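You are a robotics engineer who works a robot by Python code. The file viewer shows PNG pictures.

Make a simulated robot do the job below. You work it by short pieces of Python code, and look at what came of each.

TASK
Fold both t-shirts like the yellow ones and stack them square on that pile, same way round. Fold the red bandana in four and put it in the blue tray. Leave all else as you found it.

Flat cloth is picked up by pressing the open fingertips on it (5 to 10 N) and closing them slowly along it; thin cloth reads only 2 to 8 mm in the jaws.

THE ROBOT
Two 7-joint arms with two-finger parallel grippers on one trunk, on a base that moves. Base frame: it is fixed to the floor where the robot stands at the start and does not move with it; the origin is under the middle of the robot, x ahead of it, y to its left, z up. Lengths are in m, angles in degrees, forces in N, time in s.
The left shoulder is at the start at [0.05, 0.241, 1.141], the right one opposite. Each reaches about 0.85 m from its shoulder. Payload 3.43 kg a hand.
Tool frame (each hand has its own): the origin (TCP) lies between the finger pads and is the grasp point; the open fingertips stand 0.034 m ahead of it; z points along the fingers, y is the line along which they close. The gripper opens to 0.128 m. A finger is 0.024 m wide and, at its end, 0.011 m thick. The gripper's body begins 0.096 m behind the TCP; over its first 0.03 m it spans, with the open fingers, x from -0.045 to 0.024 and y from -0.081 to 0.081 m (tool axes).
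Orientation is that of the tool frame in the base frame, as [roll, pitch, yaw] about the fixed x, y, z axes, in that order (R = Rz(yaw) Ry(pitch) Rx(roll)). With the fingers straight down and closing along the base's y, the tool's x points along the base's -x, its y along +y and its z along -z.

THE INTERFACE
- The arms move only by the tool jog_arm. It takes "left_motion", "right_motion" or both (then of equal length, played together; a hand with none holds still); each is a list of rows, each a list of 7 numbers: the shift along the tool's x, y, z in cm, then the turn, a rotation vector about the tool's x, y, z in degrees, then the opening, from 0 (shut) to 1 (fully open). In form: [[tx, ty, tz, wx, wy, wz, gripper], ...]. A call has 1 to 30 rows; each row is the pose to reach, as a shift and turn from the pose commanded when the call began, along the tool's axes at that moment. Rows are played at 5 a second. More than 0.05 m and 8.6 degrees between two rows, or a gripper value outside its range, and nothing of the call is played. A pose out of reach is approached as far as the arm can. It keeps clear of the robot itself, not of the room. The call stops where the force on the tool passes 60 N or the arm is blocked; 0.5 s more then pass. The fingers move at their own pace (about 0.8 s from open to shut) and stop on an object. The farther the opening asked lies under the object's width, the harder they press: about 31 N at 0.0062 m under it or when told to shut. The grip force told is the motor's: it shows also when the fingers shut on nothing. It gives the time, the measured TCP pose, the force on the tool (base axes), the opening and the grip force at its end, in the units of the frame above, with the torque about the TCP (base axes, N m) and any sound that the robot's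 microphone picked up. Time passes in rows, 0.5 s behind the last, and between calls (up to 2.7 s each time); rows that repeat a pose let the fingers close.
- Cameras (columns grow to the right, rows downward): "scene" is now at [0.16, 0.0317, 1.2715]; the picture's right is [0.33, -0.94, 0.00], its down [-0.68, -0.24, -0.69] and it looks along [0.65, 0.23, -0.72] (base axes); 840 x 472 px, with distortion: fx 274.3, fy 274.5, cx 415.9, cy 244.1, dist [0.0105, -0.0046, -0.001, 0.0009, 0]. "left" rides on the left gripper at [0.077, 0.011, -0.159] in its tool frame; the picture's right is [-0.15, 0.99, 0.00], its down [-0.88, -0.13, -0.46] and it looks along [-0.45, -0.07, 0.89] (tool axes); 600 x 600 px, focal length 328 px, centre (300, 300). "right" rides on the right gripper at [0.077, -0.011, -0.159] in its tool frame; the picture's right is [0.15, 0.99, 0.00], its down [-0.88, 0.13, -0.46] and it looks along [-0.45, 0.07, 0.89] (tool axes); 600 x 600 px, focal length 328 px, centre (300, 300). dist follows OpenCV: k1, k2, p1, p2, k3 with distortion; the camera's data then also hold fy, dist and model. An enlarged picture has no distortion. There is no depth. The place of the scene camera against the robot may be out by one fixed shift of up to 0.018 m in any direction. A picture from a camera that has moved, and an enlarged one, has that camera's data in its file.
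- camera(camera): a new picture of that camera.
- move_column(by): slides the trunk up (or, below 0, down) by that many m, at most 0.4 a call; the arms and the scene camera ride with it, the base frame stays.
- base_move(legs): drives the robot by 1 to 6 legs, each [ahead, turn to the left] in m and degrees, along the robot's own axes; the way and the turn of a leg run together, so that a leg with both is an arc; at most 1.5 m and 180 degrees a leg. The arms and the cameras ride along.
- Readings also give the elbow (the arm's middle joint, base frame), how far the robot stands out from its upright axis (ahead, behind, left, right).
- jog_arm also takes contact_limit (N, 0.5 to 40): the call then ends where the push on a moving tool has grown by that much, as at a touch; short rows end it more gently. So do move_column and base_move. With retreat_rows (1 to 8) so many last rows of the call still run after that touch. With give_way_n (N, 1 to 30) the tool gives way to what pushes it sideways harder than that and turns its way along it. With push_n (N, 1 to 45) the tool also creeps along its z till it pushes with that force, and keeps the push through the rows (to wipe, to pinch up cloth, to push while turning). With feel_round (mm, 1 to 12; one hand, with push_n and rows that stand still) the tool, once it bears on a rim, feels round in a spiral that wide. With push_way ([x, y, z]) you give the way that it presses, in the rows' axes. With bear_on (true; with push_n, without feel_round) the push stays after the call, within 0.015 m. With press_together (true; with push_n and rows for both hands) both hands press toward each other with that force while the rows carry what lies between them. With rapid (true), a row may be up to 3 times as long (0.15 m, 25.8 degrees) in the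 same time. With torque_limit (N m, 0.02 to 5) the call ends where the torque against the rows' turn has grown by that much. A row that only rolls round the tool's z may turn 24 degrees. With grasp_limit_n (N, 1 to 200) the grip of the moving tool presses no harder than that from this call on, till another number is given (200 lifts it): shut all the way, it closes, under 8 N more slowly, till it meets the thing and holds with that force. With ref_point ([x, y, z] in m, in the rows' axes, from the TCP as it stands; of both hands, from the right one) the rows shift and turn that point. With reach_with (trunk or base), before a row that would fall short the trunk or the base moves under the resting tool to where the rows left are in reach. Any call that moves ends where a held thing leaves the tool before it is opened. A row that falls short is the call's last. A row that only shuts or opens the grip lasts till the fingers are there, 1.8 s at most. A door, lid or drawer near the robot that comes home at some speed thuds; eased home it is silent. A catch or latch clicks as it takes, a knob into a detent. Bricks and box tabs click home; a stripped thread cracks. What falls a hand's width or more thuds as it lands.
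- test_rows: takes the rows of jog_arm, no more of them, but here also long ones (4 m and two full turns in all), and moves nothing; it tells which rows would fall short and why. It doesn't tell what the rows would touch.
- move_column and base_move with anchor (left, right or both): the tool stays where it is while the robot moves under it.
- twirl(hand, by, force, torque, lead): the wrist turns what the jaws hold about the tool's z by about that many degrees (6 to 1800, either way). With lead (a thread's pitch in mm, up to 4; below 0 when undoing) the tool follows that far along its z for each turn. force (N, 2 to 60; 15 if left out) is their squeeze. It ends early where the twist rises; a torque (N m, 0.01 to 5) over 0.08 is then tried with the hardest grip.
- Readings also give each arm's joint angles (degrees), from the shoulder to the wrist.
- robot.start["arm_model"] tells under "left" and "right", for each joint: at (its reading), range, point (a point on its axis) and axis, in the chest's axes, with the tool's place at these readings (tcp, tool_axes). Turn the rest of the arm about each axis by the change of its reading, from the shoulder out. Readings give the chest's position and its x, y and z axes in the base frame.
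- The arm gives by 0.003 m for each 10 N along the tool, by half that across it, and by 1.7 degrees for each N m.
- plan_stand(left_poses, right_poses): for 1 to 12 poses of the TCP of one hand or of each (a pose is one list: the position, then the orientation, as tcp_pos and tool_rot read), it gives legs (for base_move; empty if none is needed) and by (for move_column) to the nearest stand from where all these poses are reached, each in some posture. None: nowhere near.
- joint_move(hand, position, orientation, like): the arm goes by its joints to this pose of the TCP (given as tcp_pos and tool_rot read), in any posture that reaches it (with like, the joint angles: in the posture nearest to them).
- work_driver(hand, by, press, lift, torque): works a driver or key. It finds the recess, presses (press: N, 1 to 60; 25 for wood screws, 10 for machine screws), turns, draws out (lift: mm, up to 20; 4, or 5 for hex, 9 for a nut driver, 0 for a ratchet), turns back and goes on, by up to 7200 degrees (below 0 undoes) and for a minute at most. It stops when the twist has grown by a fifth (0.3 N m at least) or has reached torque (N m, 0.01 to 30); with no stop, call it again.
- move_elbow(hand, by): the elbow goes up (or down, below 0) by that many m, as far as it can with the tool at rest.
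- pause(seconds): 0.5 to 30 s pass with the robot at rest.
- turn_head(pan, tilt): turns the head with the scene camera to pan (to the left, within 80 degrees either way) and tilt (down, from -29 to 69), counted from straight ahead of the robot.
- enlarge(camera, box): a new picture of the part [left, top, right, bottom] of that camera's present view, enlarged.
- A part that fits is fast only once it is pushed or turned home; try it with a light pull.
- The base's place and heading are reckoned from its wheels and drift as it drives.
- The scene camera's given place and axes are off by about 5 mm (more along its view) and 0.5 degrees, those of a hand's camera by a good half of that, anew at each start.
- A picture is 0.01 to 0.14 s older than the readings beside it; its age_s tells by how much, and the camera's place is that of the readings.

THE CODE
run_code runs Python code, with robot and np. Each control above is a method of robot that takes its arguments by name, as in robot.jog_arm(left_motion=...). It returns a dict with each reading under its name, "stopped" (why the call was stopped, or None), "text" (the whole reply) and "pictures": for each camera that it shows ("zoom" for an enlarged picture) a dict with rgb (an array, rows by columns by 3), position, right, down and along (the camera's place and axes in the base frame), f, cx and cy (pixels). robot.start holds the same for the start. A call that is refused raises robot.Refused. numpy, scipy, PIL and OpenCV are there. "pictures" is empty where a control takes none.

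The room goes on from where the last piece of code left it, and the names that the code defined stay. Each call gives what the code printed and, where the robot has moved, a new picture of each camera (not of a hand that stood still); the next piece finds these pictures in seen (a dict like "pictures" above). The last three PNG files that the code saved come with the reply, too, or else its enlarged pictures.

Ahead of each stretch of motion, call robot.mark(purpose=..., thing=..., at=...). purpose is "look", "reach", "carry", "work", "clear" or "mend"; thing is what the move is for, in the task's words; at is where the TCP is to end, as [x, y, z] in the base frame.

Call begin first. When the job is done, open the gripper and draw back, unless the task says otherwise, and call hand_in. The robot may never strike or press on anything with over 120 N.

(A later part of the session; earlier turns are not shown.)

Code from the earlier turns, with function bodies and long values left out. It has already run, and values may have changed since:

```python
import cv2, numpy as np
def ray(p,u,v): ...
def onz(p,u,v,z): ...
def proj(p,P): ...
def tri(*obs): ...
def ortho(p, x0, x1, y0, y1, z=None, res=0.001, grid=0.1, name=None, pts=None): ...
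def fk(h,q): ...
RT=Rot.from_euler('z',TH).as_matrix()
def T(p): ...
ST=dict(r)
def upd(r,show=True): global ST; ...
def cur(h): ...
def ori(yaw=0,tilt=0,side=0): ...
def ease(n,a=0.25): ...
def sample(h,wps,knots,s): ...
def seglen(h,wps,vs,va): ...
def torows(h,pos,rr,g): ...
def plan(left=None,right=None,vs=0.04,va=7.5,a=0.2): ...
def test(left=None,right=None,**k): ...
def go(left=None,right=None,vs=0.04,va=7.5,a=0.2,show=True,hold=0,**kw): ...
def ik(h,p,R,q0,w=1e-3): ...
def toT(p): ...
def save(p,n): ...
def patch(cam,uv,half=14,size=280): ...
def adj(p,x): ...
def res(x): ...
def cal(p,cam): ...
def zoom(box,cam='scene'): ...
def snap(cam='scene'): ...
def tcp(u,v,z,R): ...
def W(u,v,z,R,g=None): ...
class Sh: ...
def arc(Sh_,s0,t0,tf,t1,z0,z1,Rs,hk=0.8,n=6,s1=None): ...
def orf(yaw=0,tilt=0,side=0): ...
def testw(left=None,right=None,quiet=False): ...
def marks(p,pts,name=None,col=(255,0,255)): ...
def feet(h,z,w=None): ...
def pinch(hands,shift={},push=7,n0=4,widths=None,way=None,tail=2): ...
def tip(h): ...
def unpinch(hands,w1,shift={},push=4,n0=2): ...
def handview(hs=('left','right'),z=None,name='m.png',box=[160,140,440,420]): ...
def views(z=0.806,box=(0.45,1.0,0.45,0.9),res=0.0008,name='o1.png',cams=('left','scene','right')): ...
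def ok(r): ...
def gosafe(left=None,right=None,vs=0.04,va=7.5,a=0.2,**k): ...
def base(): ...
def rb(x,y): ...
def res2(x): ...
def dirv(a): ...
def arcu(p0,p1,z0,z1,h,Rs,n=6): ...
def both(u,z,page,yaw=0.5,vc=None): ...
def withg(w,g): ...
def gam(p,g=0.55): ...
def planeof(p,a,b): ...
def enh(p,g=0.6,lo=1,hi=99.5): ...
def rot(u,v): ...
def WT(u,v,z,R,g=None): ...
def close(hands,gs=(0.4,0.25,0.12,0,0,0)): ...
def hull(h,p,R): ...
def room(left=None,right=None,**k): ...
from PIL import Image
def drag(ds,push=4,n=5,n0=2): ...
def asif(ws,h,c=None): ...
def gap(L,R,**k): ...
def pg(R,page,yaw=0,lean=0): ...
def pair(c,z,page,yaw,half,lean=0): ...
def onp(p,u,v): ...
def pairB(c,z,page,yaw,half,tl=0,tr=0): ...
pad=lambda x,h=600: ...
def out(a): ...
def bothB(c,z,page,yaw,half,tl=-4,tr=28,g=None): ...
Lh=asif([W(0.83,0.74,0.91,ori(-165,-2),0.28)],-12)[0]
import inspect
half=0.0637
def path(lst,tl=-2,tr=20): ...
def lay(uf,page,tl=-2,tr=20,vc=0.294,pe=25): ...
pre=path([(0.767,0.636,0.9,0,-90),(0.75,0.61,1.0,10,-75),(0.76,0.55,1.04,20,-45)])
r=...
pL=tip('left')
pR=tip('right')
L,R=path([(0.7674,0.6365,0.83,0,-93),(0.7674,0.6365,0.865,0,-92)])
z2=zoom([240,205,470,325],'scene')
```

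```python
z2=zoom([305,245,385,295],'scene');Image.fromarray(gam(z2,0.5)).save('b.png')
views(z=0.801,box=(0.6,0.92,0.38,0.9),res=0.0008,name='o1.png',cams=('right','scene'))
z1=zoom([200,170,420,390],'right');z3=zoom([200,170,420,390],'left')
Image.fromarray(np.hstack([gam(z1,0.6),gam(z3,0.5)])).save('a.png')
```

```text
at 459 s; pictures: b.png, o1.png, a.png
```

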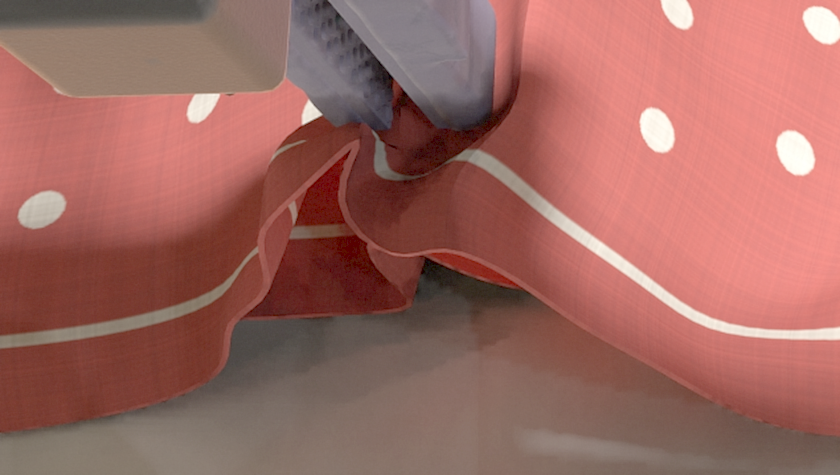

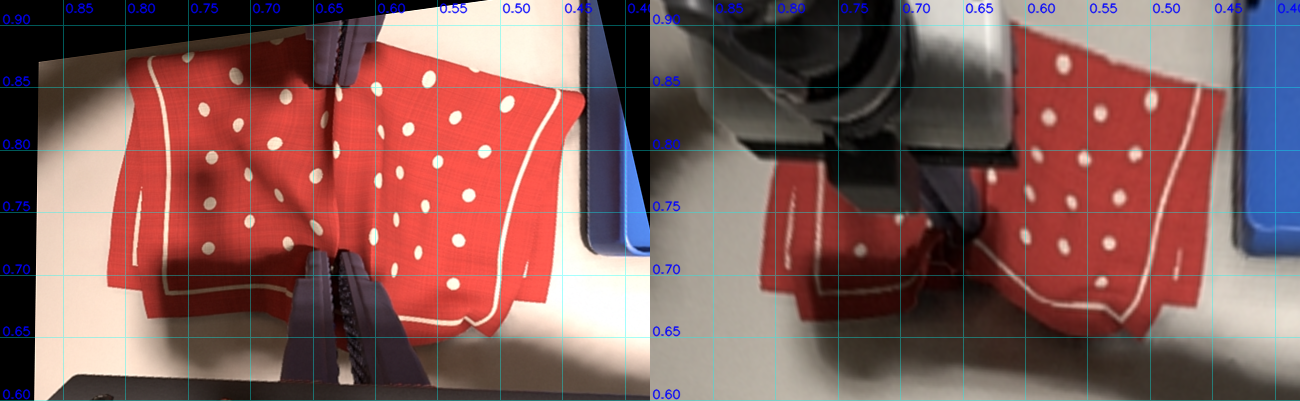

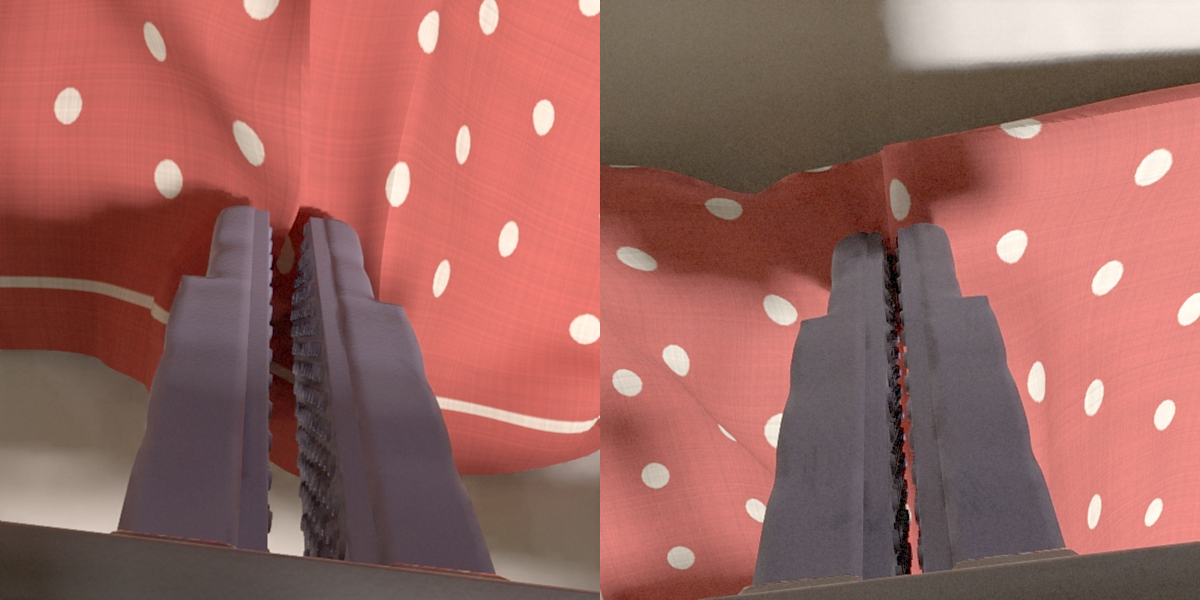

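```python
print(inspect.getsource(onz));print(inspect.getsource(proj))
def onu(p,px,u):
    a=onz(p,px,0.80);b=onz(p,px,0.90);a=np.array(a).reshape(-1)[:3];b=np.array(b).reshape(-1)[:3]
    t=(u-a[0])/(b[0]-a[0]);return a+t*(b-a)
for px in [(245,318),(330,316),(410,305),(420,260),(425,255),(520,288),(370,245),(385,290),(350,230),(295,232)]:
    print(px,np.round(onz(z2,px,0.801),3),np.round(onu(z2,px,0.683),3))
print('top peak',np.round(onu(z2,(355,145),0.665),3))
print(tip('left'),tip('right'))
RR1=pg(orf(90,20),0,-92)
Lh=[(cur('left')[0],cur('left')[1],0.0)]
print(gap(Lh,[W(0.715,0.632,0.80,RR1,0.4)]))
```

```text
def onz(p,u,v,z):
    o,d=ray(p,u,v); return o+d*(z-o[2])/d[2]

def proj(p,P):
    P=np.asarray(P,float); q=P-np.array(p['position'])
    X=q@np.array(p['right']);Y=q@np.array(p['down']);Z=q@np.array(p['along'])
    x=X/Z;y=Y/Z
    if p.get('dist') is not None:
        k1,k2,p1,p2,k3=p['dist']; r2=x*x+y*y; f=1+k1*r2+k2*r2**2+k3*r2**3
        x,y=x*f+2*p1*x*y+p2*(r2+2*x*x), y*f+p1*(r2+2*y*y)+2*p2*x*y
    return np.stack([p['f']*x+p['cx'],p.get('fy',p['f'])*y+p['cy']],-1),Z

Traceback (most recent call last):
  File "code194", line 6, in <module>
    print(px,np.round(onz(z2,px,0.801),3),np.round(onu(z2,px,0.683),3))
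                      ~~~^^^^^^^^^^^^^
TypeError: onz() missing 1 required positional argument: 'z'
at 459 s; pictures: none, as the robot has not moved
```

```python
def onu(p,px,u):
    o,d=ray(p,*px);return o+d*(u-o[0])/d[0]
for px in [(245,318),(330,316),(410,305),(420,260),(425,255),(520,288),(370,245),(385,290),(350,230),(295,232)]:
    print(px,np.round(onz(z2,*px,0.801),3),np.round(onu(z2,px,0.683),3))
print('top peak',np.round(onu(z2,(355,145),0.665),3))
print(tip('left'),tip('right'))
RR1=pg(orf(90,20),0,-92)
Lh=[(cur('left')[0],cur('left')[1],0.0)]
print(gap(Lh,[W(0.715,0.632,0.80,RR1,0.4)]))
print(z2['position'])
```

```text
(245, 318) [0.688 0.684 0.801] [0.683 0.681 0.809]
(330, 316) [0.687 0.666 0.801] [0.683 0.664 0.808]
(410, 305) [0.689 0.649 0.801] [0.683 0.647 0.81 ]
(420, 260) [0.7   0.648 0.801] [0.683 0.642 0.826]
(425, 255) [0.701 0.647 0.801] [0.683 0.64  0.828]
(520, 288) [0.691 0.627 0.801] [0.683 0.624 0.814]
(370, 245) [0.704 0.659 0.801] [0.683 0.65  0.833]
(385, 290) [0.693 0.655 0.801] [0.683 0.651 0.816]
(350, 230) [0.709 0.664 0.801] [0.683 0.653 0.839]
(295, 232) [0.709 0.676 0.801] [0.683 0.664 0.839]
top peak [0.665 0.639 0.892]
[0.8317 0.6349 0.86  ] [0.7044 0.6377 0.8608]
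[0.041 0.048]
[0.3882 0.5285 1.2717]
at 459 s; pictures: none, as the robot has not moved
```

```python
p,R=cur('right');w=ST['right_gripper_width']
pts=[p+R@np.array([x,y,0.034]) for x in (-0.012,0.012) for y in (-w/2-0.011,-w/2,w/2,w/2+0.011)]
uv,_=proj(z2,np.array(pts));im=gam(z2,0.5).copy()
for q in uv: cv2.circle(im,(int(q[0]),int(q[1])),4,(0,255,0),-1)
for v in (0.60,0.62,0.64,0.66,0.68):
    q,_=proj(z2,np.array([[0.68,v,0.801],[0.72,v,0.801]]));cv2.line(im,tuple(map(int,q[0])),tuple(map(int,q[1])),(0,255,255),1);cv2.putText(im,str(v),tuple(map(int,q[0]+[-15,15])),0,0.5,(0,255,255),1)
Image.fromarray(im).save('b.png')
```

```text
at 459 s; pictures: b.png
```

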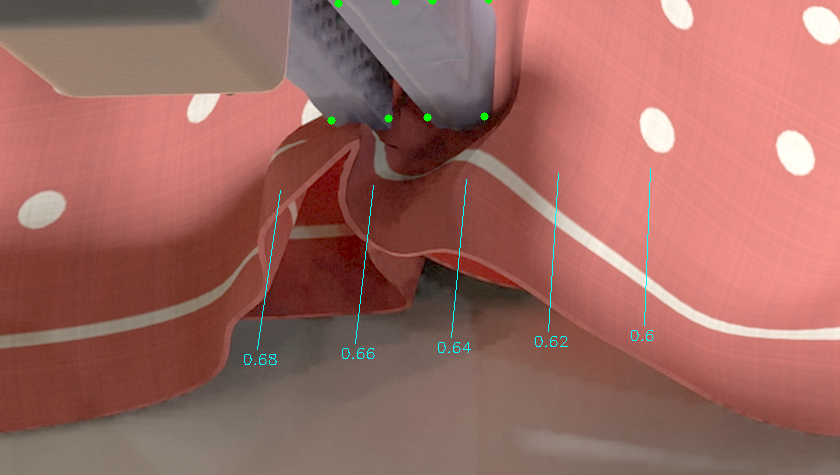

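```python
robot.mark(purpose='mend',thing='red bandana',at=list(map(float,RT@np.array([0.70,0.643,0.85]))))
gosafe(None,[W(0.7064,0.644,0.84,RR1,0.0)],vs=0.008)
def tentview(name='b.png',box=[300,240,390,296]):
    z=zoom(box,'scene');im=gam(z,0.5).copy()
    for v in (0.60,0.62,0.64,0.66,0.68):
        q,_=proj(z,np.array([[0.66,v,0.801],[0.675,v,0.801]]));cv2.line(im,tuple(map(int,q[0])),tuple(map(int,q[1])),(0,255,255),1);cv2.putText(im,str(v),tuple(map(int,q[0]+[-15,15])),0,0.5,(0,255,255),1)
    Image.fromarray(im).save(name);return z
z2=tentview()
```

```text
t 459.9 stopped: None
  left T [0.8306 0.6348 0.8939] rot [-179.9, -1.7, 5.1] F [2.0, 1.2, 0.1] w 0.0023 gf 30.4 elbT [0.6351 0.8684 1.133 ] q [87.2, 31.8, -88.3, 74.9, 86.2, -88.6, -127.3]
  right T [0.6947 0.6445 0.8759] rot [179.9, -19.7, 5.3] F [0.3, 2.1, -1.5] w 0.0074 gf 20.5 elbT [0.5438 0.359  1.143 ] q [90.0, -17.3, -99.1, 74.8, -107.4, 79.1, 85.5]
  >> ["right joints allow a turn about the tool's z of: [90.0, -50.0]"]
at 460 s; pictures: scene, right, b.png
```

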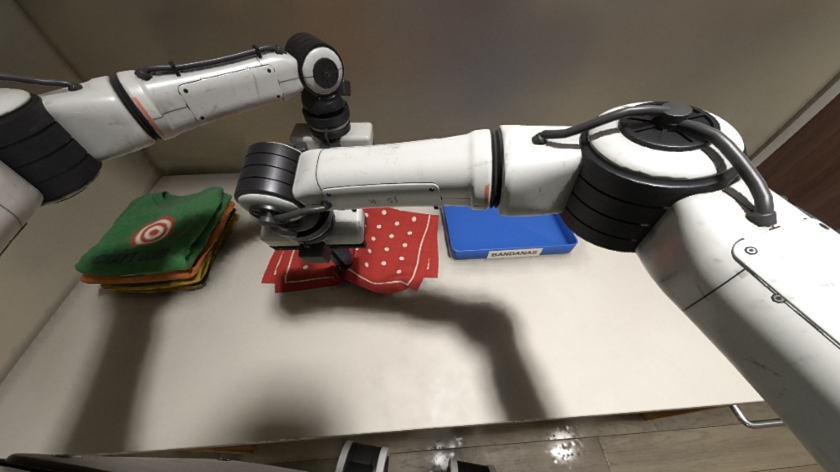

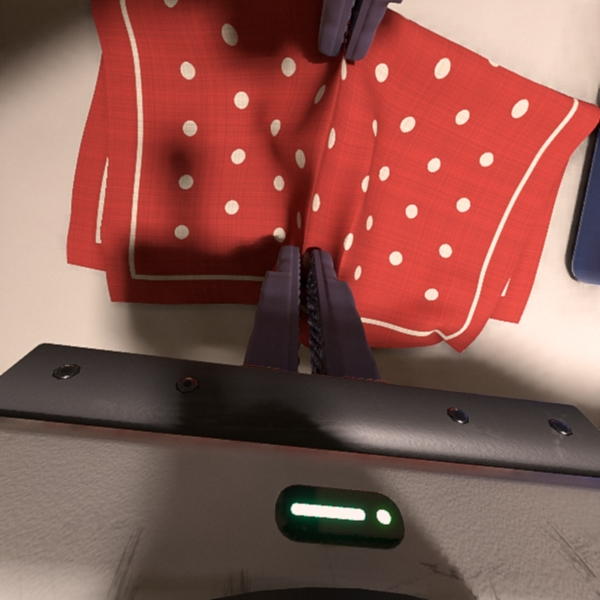

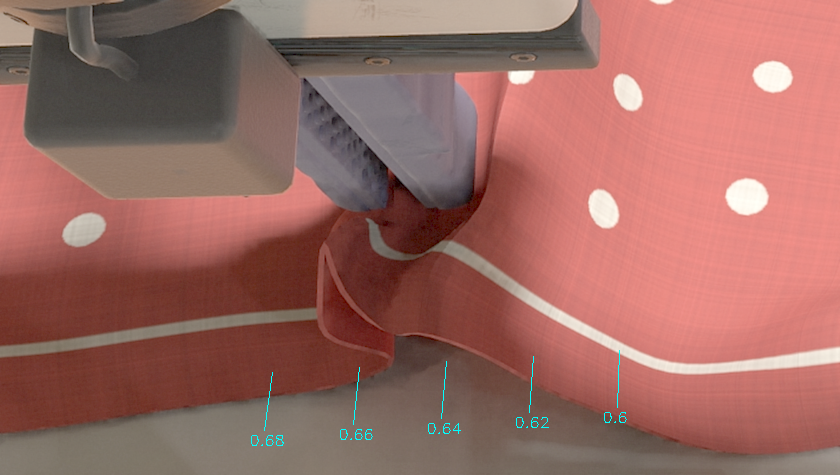

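```python
gosafe(None,[W(0.7064,0.644,0.841,RR1,0.12),W(0.708,0.643,0.843,RR1,0.25),W(0.712,0.642,0.843,RR1,0.34)],vs=0.002,hold=1)
z2=tentview()
z1=zoom([170,20,470,320],'right');z3=zoom([150,130,450,430],'left')
Image.fromarray(np.hstack([gam(z1,0.7),gam(z3,0.5)])).save('a.png')
```

```text
t 461.3 stopped: None
  left T [0.8307 0.6349 0.8939] rot [-179.9, -1.7, 5.1] F [2.6, 0.9, 0.0] w 0.0023 gf 30.8 elbT [0.6351 0.8684 1.133 ] q [87.2, 31.8, -88.3, 74.9, 86.2, -88.6, -127.3]
  right T [0.7004 0.6426 0.8791] rot [179.9, -20.2, 5.3] F [1.1, 1.8, -1.3] w 0.0435 gf 0.0 elbT [0.5436 0.358  1.145 ] q [90.4, -17.1, -99.0, 74.4, -107.6, 79.0, 84.9]
  >> ["right joints allow a turn about the tool's z of: [90.0, -70.0]"]
at 461 s; pictures: scene, right, b.png, a.png
```

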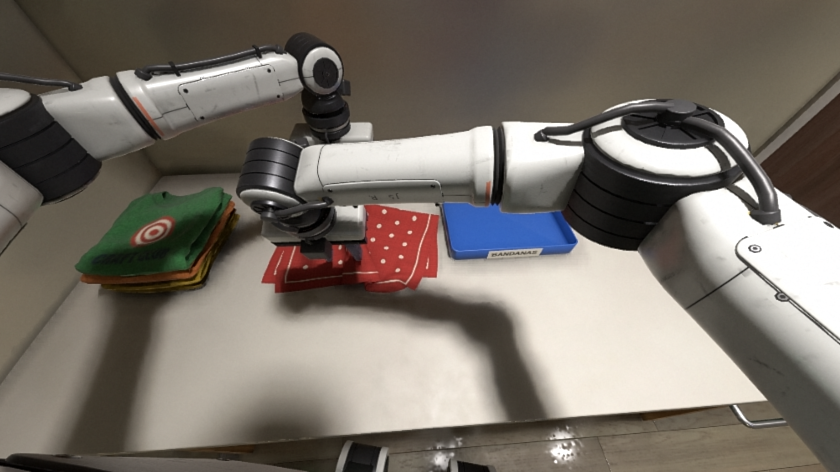

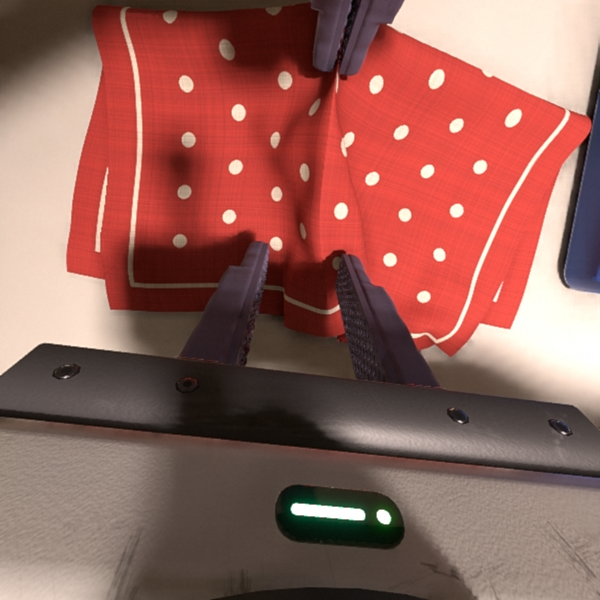

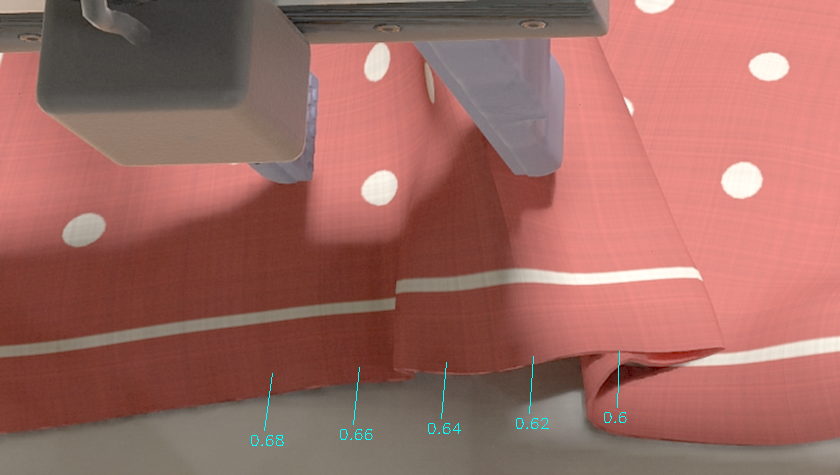

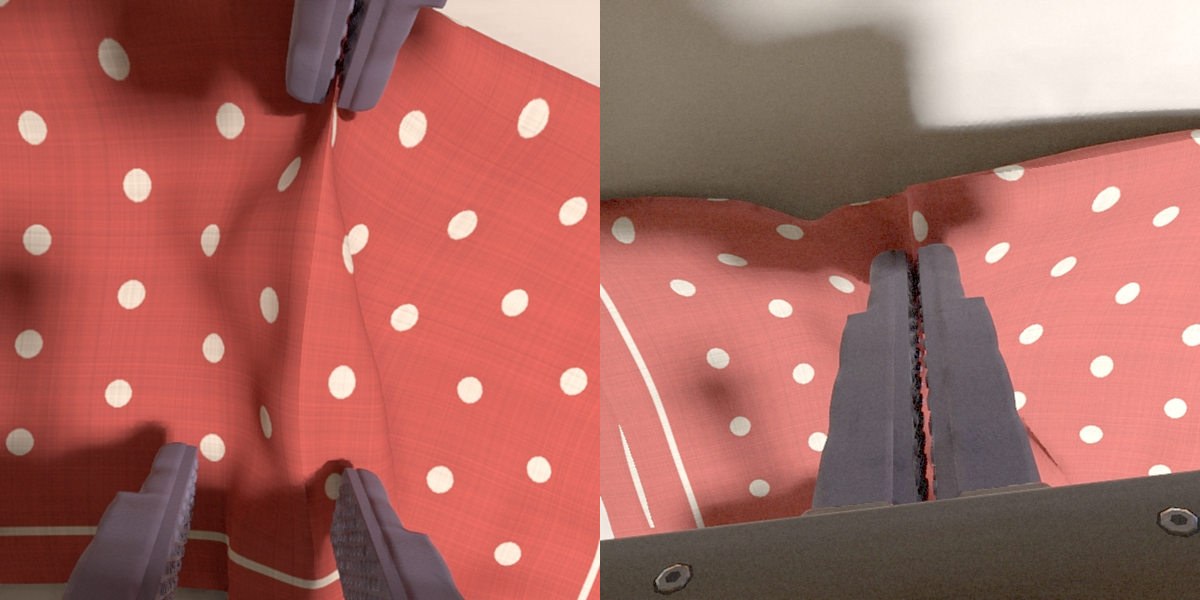

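```python
ims=[ortho(snap(c),0.62,0.90,0.42,0.86,z=0.802,res=0.0005,grid=0.02) for c in ('scene','right')]
zz=zoom([250,200,460,318],'scene')
Image.fromarray(ortho(zz,0.62,0.90,0.42,0.86,z=0.802,res=0.0004,grid=0.02)).save('o1.png')
Image.fromarray(ims[1]).save('o2.png')
```

```text
at 461 s; pictures: o1.png, o2.png
```

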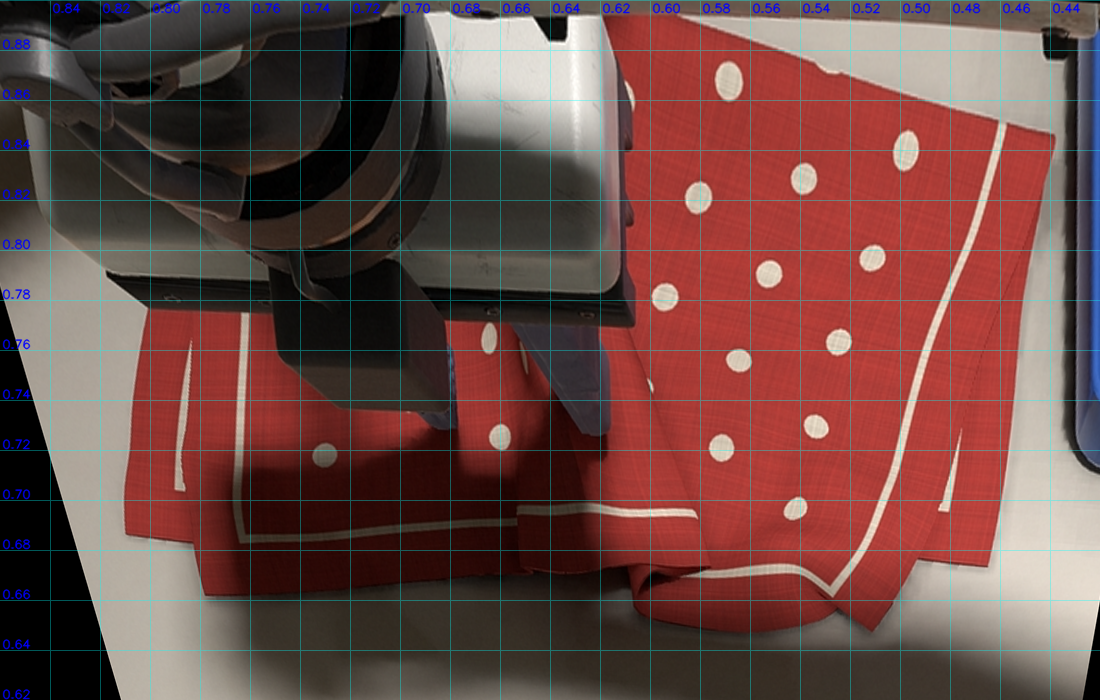

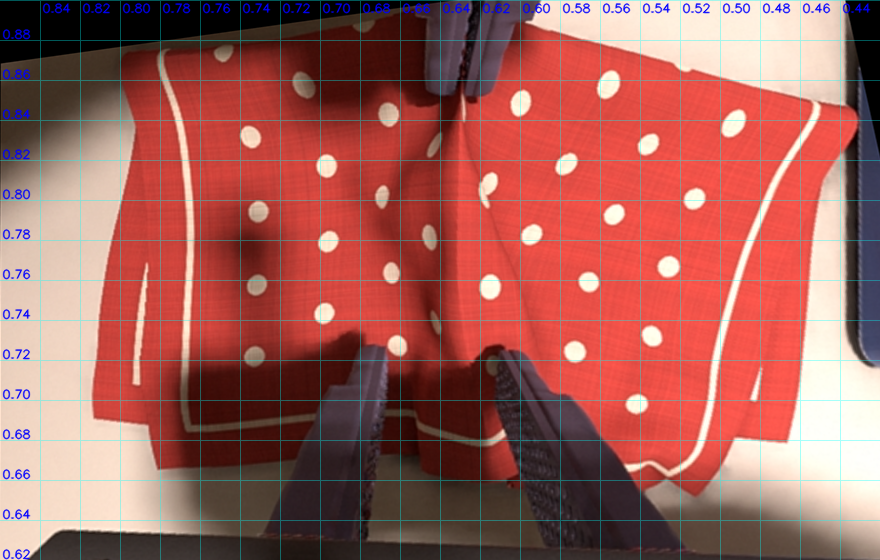

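```python
RR2=orf(0,20)
robot.mark(purpose='mend',thing='red bandana',at=list(map(float,RT@np.array([0.665,0.468,0.838]))))
Rw=[W(0.70,0.632,0.858,RR1,0.3),W(0.675,0.56,0.853,RR2,0.1),W(0.671,0.512,0.825,RR2,0.0),W(0.671,0.509,0.803,RR2,0.0)]
gosafe(None,Rw,vs=0.025,show=False)
print(tip('right'))
drag({'right':[0.006,-0.042]},push=4,n=6)
print(tip('right'))
zz=zoom([250,200,460,318],'scene')
Image.fromarray(ortho(zz,0.62,0.90,0.42,0.86,z=0.802,res=0.0004,grid=0.02)).save('o1.png')
```

```text
[0.671  0.5082 0.8028]
t 465.3 stopped: None
  left T [0.8302 0.635  0.894 ] rot [-179.9, -1.7, 5.1] F [3.6, 2.2, 0.1] w 0.0023 gf 31.1 elbT [0.6353 0.8694 1.133 ] q [87.2, 31.9, -88.3, 74.9, 86.2, -88.5, -127.3]
  right T [0.6659 0.4682 0.8379] rot [-179.5, -20.1, 7.6] F [0.2, 1.6, 5.5] w 0.0 gf 24.0 elbT [0.5198 0.1826 1.134 ] q [88.8, 16.0, -104.9, 108.0, -116.6, 73.2, 86.2]
  >> ["right joints allow a turn about the tool's z of: [130.0, -270.0]"]
[0.6775 0.4686 0.8018]
at 465 s; pictures: scene, right, o1.png
```

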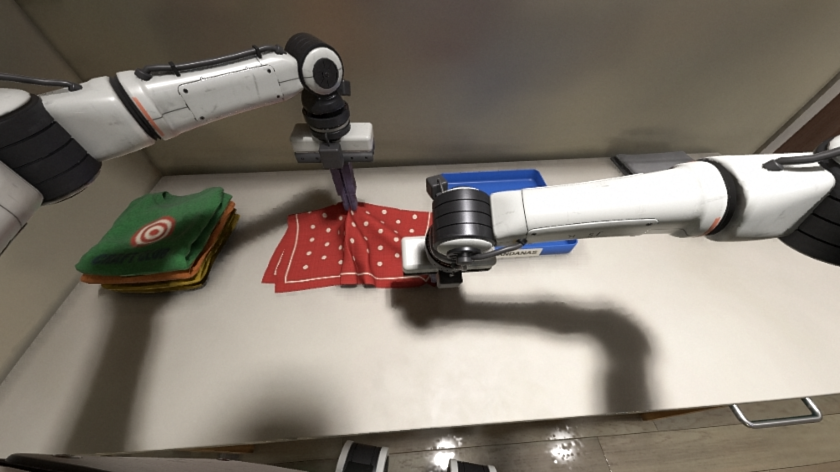

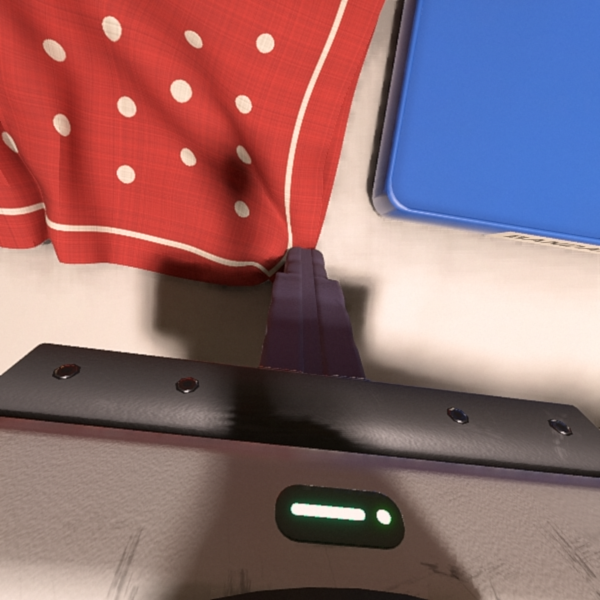

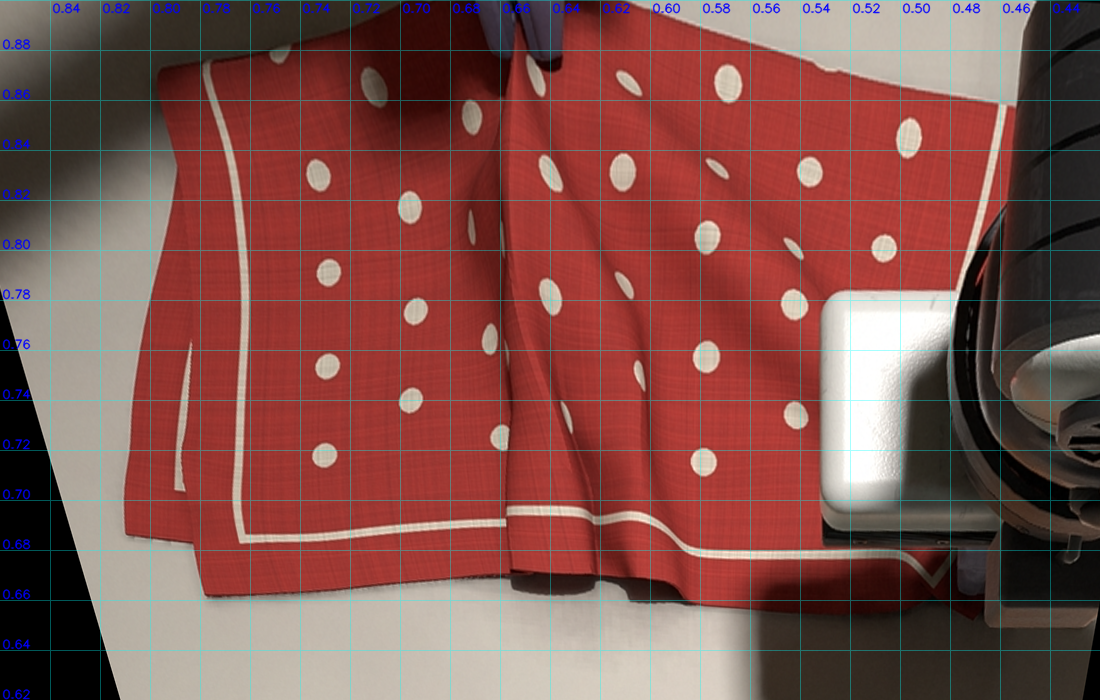

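```python
for side in (0,10,20):
    RR3=orf(0,20,side)
    Rw=[W(0.675,0.472,0.83,RR2,0.0),W(0.66,0.56,0.855,RR2,0.0),W(0.665,0.70,0.852,RR3,0.0),W(0.682,0.763,0.825,RR3,0.0),W(0.682,0.765,0.803,RR3,0.0),W(0.687,0.795,0.803,RR3,0.0)]
    print(side);test(None,Rw)
    print(gap([(cur('left')[0],cur('left')[1],0.0)],Rw).min());room(None,Rw)
```

```text
0
11 rows: right hand would fall short: row 7, 8, 9, 10, 11 (row 7: the arm would meet the robot's body; short by 0.036 m and 0.0 degrees; no clear posture reaches the last pose from here; with reach_with the robot looks for a place from which the rows are in reach)
0.065
right shelf gap 0.214 max v 0.876 max u 0.726 min z 0.803 min z over pile None
10
11 rows: right hand would fall short: row 8, 9, 10, 11 (row 8: the arm would meet the robot's body; short by 0.041 m and 0.0 degrees; no clear posture reaches the last pose from here; it does with the tool turned by [28.0, 2.0, 10.0] degrees about the base axes; with reach_with the robot looks for a place from which the rows are in reach)
0.061
right shelf gap 0.214 max v 0.856 max u 0.726 min z 0.798 min z over pile None
20
11 rows: right hand would fall short: row 9, 10, 11 (row 9: the arm would meet the robot's body; short by 0.032 m and 0.0 degrees; no clear posture reaches the last pose from here; it does with the tool turned by [28.0, 0.0, 10.0] degrees about the base axes; with reach_with the robot looks for a place from which the rows are in reach)
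0.062
right shelf gap 0.214 max v 0.835 max u 0.726 min z 0.793 min z over pile None
at 465 s; pictures: scene
```

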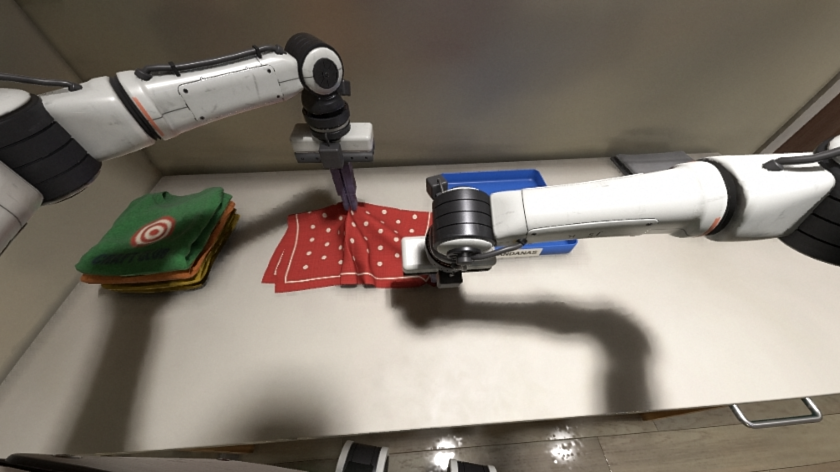

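```python
for yaw,tl in ((35,40),(45,35),(45,42),(55,35),(55,42)):
    RR3=orf(yaw,tl);o=dirv(yaw)*0.012*np.cos(np.radians(tl))
    c0=np.array([0.671,0.760])+o
    Rw=[W(0.675,0.472,0.83,RR2,0.0),W(0.66,0.56,0.855,orf(yaw/2,(tl+20)/2),0.0),W(0.665,0.70,0.852,RR3,0.0),W(*c0,0.825,RR3,0.0),W(*c0,0.803,RR3,0.0),W(c0[0]+0.005,c0[1]+0.03,0.803,RR3,0.0)]
    print(yaw,tl);test(None,Rw)
    print(gap([(cur('left')[0],cur('left')[1],0.0)],Rw).min());room(None,Rw)
```

```text
35 40
12 rows: right hand would fall short: row 10, 11, 12 (row 10: the arm would meet the robot's body; short by 0.032 m and 0.0 degrees; no clear posture reaches the last pose from here; it does with the tool turned by [9.0, 8.0, 10.0] degrees about the base axes; with reach_with the robot looks for a place from which the rows are in reach)
0.082
right shelf gap 0.224 max v 0.827 max u 0.716 min z 0.803 min z over pile None
45 35
13 rows: right hand would fall short: row 11, 12, 13 (row 11: the arm would meet the robot's body; short by 0.017 m and 0.0 degrees; no clear posture reaches the last pose from here; it does with the tool turned by [14.0, 0.0, 6.0] degrees about the base axes; with reach_with the robot looks for a place from which the rows are in reach)
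0.081
right shelf gap 0.222 max v 0.825 max u 0.716 min z 0.803 min z over pile None
45 42
13 rows: right hand would fall short: row 13 (row 13: the arm would meet the robot's body; short by 0.02 m and 0.0 degrees; no clear posture reaches the last pose from here; it does with the tool turned by [7.0, 9.0, 10.0] degrees about the base axes; with reach_with the robot looks for a place from which the rows are in reach)
0.082
right shelf gap 0.225 max v 0.824 max u 0.716 min z 0.803 min z over pile None
55 35
14 rows: right hand would fall short: row 13, 14 (row 13: the arm would meet the robot's body; short by 0.006 m and 0.0 degrees; no clear posture reaches the last pose from here; it does with the tool turned by [13.0, 3.0, 6.0] degrees about the base axes; with reach_with the robot looks for a place from which the rows are in reach)
0.077
right shelf gap 0.221 max v 0.823 max u 0.719 min z 0.803 min z over pile None
55 42
15 rows: every row is in reach
0.081
right shelf gap 0.225 max v 0.822 max u 0.716 min z 0.803 min z over pile None
at 465 s; pictures: scene
```

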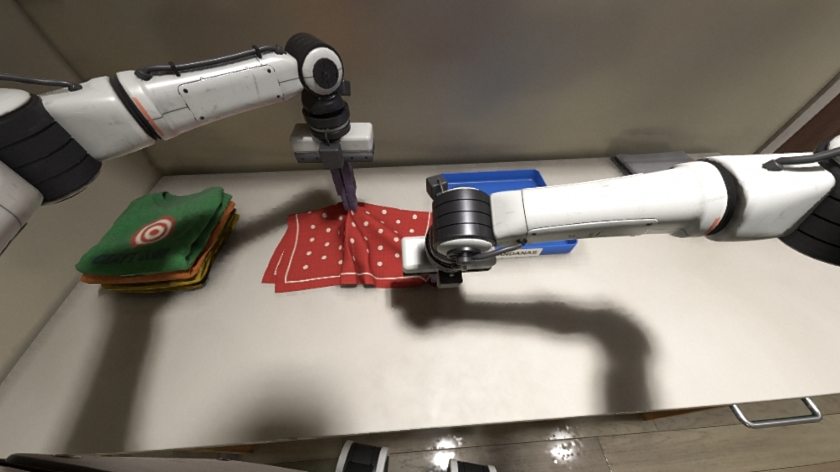

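```python
yaw,tl=55,42
RR3=orf(yaw,tl);o=dirv(yaw)*0.012*np.cos(np.radians(tl));c0=np.array([0.670,0.757])+o
robot.mark(purpose='mend',thing='red bandana',at=list(map(float,RT@tcp(c0[0]+0.005,c0[1]+0.028,0.802,RR3))))
Rw=[W(0.675,0.472,0.83,RR2,0.0),W(0.66,0.56,0.855,orf(yaw/2,(tl+20)/2),0.0),W(0.665,0.70,0.852,RR3,0.0),W(*c0,0.825,RR3,0.0),W(*c0,0.803,RR3,0.0)]
gosafe(None,Rw,vs=0.03,show=False)
print(tip('right'))
drag({'right':[0.005,0.028]},push=4,n=5)
print(tip('right'))
zz=zoom([250,200,460,318],'scene')
Image.fromarray(ortho(zz,0.62,0.90,0.42,0.86,z=0.802,res=0.0004,grid=0.02)).save('o1.png')
```

```text
[0.6755 0.7631 0.8012]
t 470.4 stopped: None
  left T [0.8302 0.6346 0.8941] rot [-179.9, -1.7, 5.1] F [2.4, 0.9, 0.6] w 0.0023 gf 30.9 elbT [0.6353 0.8694 1.136 ] q [87.7, 31.8, -89.4, 74.9, 86.8, -87.9, -127.3]
  right T [0.6674 0.7718 0.8346] rot [179.5, -41.7, 62.6] F [0.7, -0.7, 3.4] w 0.0 gf 24.2 elbT [0.5395 0.3575 1.093 ] q [80.5, -17.0, -107.1, 79.4, -128.5, 42.1, 49.5]
  >> ["right joints allow a turn about the tool's z of: [90.0, -10.0]"]
[0.6805 0.7902 0.8012]
at 470 s; pictures: scene, right, o1.png
```

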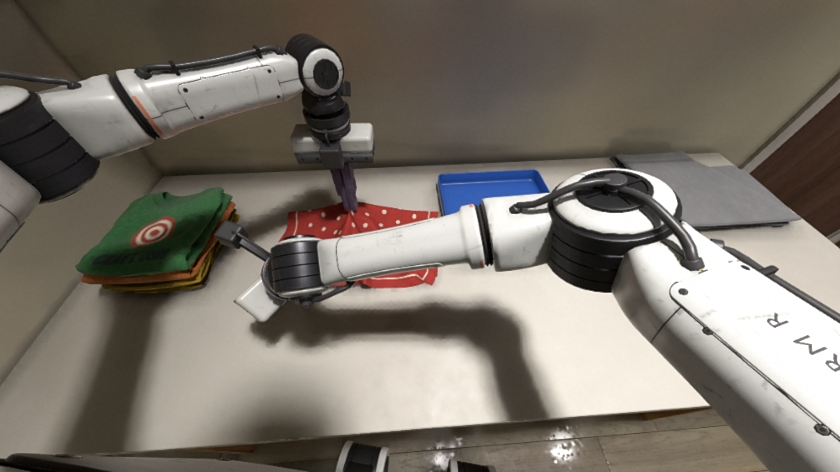

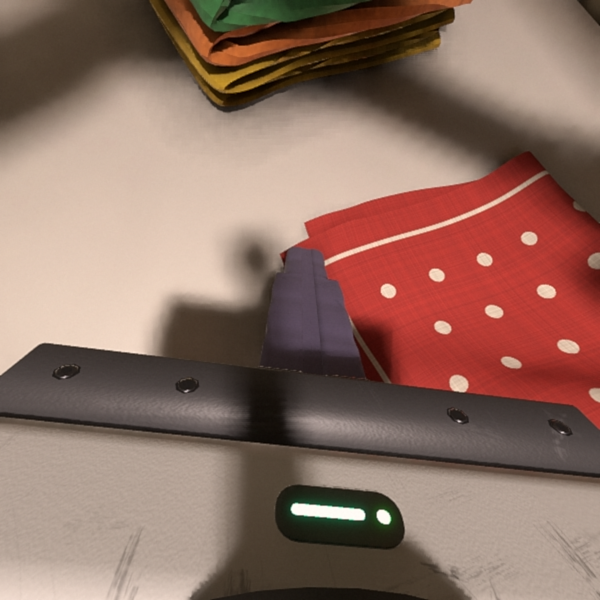

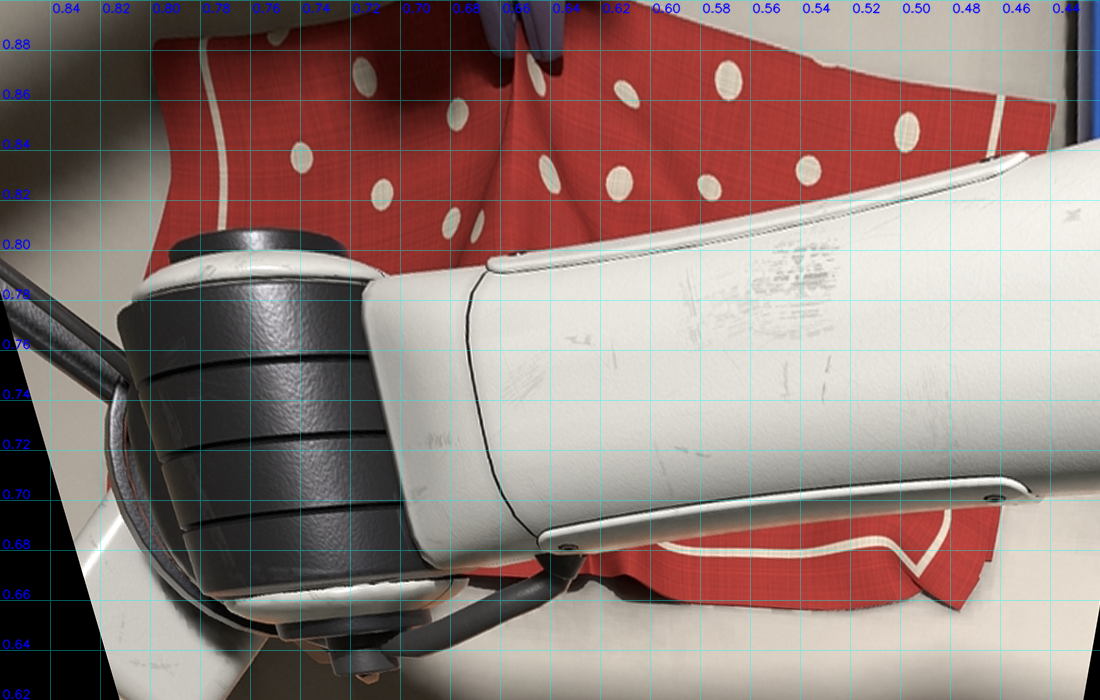

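```python
robot.mark(purpose='reach',thing='red bandana',at=list(map(float,RT@tcp(0.715,0.64,0.85,RR2))))
Rw=[W(0.678,0.784,0.828,RR3,0.0),W(0.68,0.72,0.858,orf(35,36),0.2),W(0.705,0.645,0.86,orf(5,22),0.38),W(0.712,0.64,0.852,RR2,0.39)]
gosafe(None,Rw,vs=0.03)
z2=tentview()
ims=[ortho(snap(c),0.62,0.90,0.42,0.86,z=0.802,res=0.0005,grid=0.02) for c in ('right',)]
Image.fromarray(ims[0]).save('o2.png')
zz=zoom([250,200,460,318],'scene')
Image.fromarray(ortho(zz,0.62,0.90,0.42,0.86,z=0.802,res=0.0004,grid=0.02)).save('o1.png')
```

```text
t 472.7 stopped: None
  left T [0.8305 0.6347 0.8939] rot [-179.9, -1.7, 5.1] F [3.4, 1.6, 0.4] w 0.0023 gf 30.7 elbT [0.6351 0.8684 1.139 ] q [87.3, 31.8, -89.6, 74.9, 86.6, -87.5, -127.3]
  right T [0.7001 0.6399 0.8856] rot [179.9, -19.7, 7.3] F [1.9, 0.6, -2.4] w 0.049 gf 0.0 elbT [0.5447 0.3508 1.135 ] q [87.1, -15.7, -95.3, 75.2, -111.1, 81.8, 81.5]
  >> ["right joints allow a turn about the tool's z of: [90.0, -220.0]"]
at 473 s; pictures: scene, right, b.png, o2.png, o1.png
```

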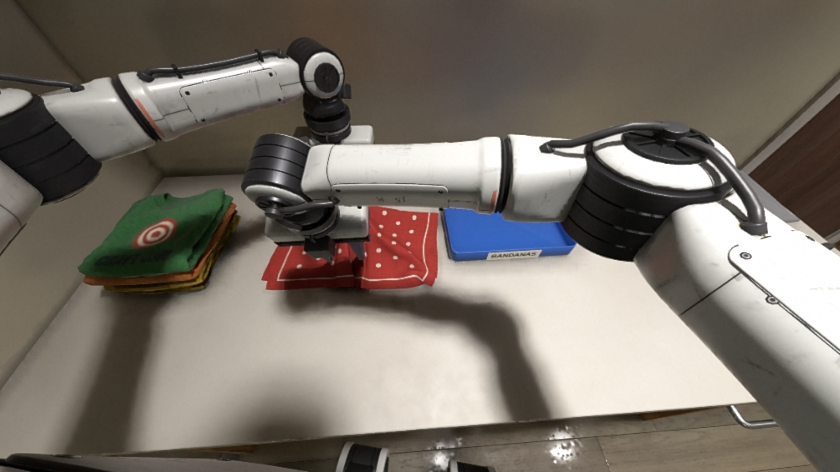

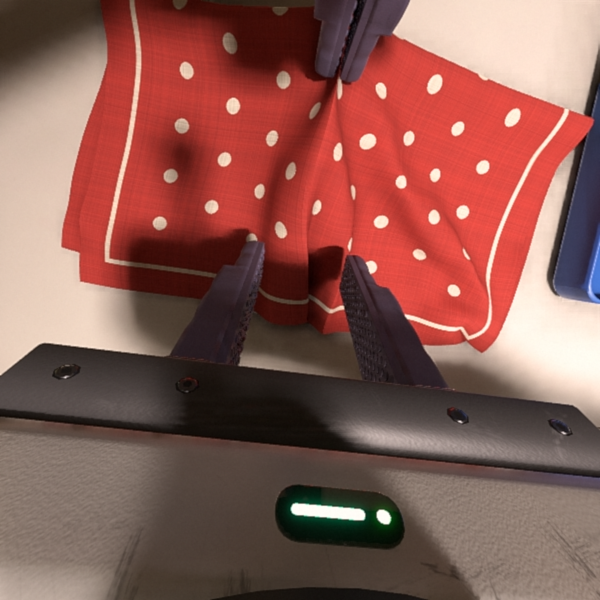

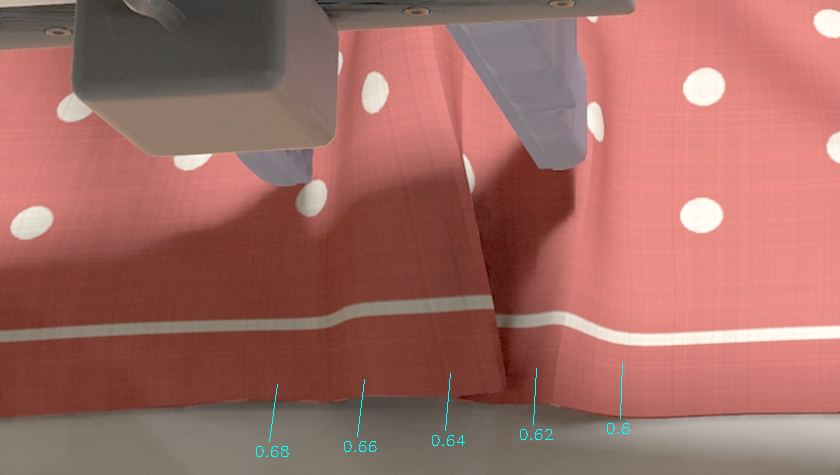

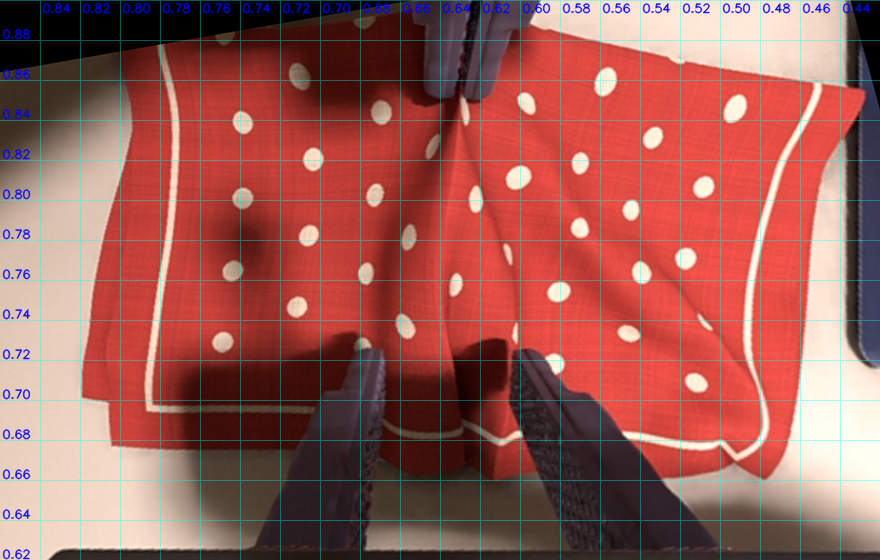

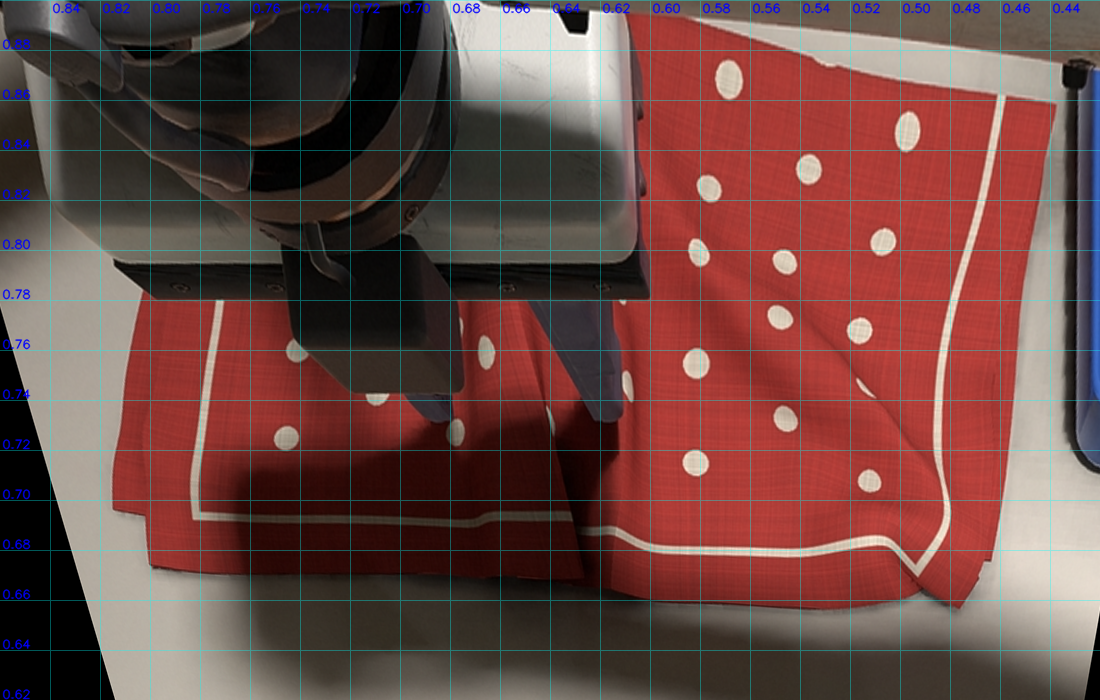

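```python
robot.mark(purpose='reach',thing='red bandana',at=list(map(float,RT@tcp(0.722,0.635,0.803,RR2))))
Rw=[W(0.72,0.6355,0.828,RR2,0.41),W(0.722,0.635,0.806,RR2,0.41)]
print(gap([(cur('left')[0],cur('left')[1],0.0)],Rw).min())
gosafe(None,Rw,vs=0.012,show=False)
print(tip('right'),ST['right_gripper_width'])
pinch(['right'],{},push=8,tail=3,widths=[0.048,0.044,0.04,0.036,0.032,0.028,0.024,0.02,0.016,0.0])
print(tip('left'),tip('right'))
z2=tentview()
Image.fromarray(ortho(snap('right'),0.62,0.90,0.42,0.86,z=0.802,res=0.0005,grid=0.02)).save('o2.png')
zz=zoom([250,200,460,318],'scene')
Image.fromarray(ortho(zz,0.62,0.90,0.42,0.86,z=0.802,res=0.0004,grid=0.02)).save('o1.png')
```

```text
0.037
[0.7226 0.6355 0.8067] 0.0521
t 484.5 stopped: None
  left T [0.83   0.6348 0.8943] rot [-179.9, -1.8, 5.1] F [3.2, 1.3, -0.2] w 0.0023 gf 31.2 elbT [0.6353 0.8694 1.139 ] q [87.3, 31.8, -89.6, 74.9, 86.6, -87.5, -127.3]
  right T [0.7114 0.636  0.838 ] rot [-179.7, -20.1, 7.7] F [0.3, -1.1, 9.3] w 0.0078 gf 10.4 elbT [0.5419 0.3521 1.109 ] q [82.4, -15.8, -99.4, 71.6, -114.7, 76.4, 80.1]
  >> ['left_mean force: [3.23, 1.27, 0.05]', 'right_mean force: [0.95, -0.56, 7.68]', "right joints allow a turn about the tool's z of: [100.0, -110.0]"]
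[0.831  0.6348 0.8599] [0.7231 0.6362 0.8019]
at 485 s; pictures: scene, right, b.png, o2.png, o1.png
```

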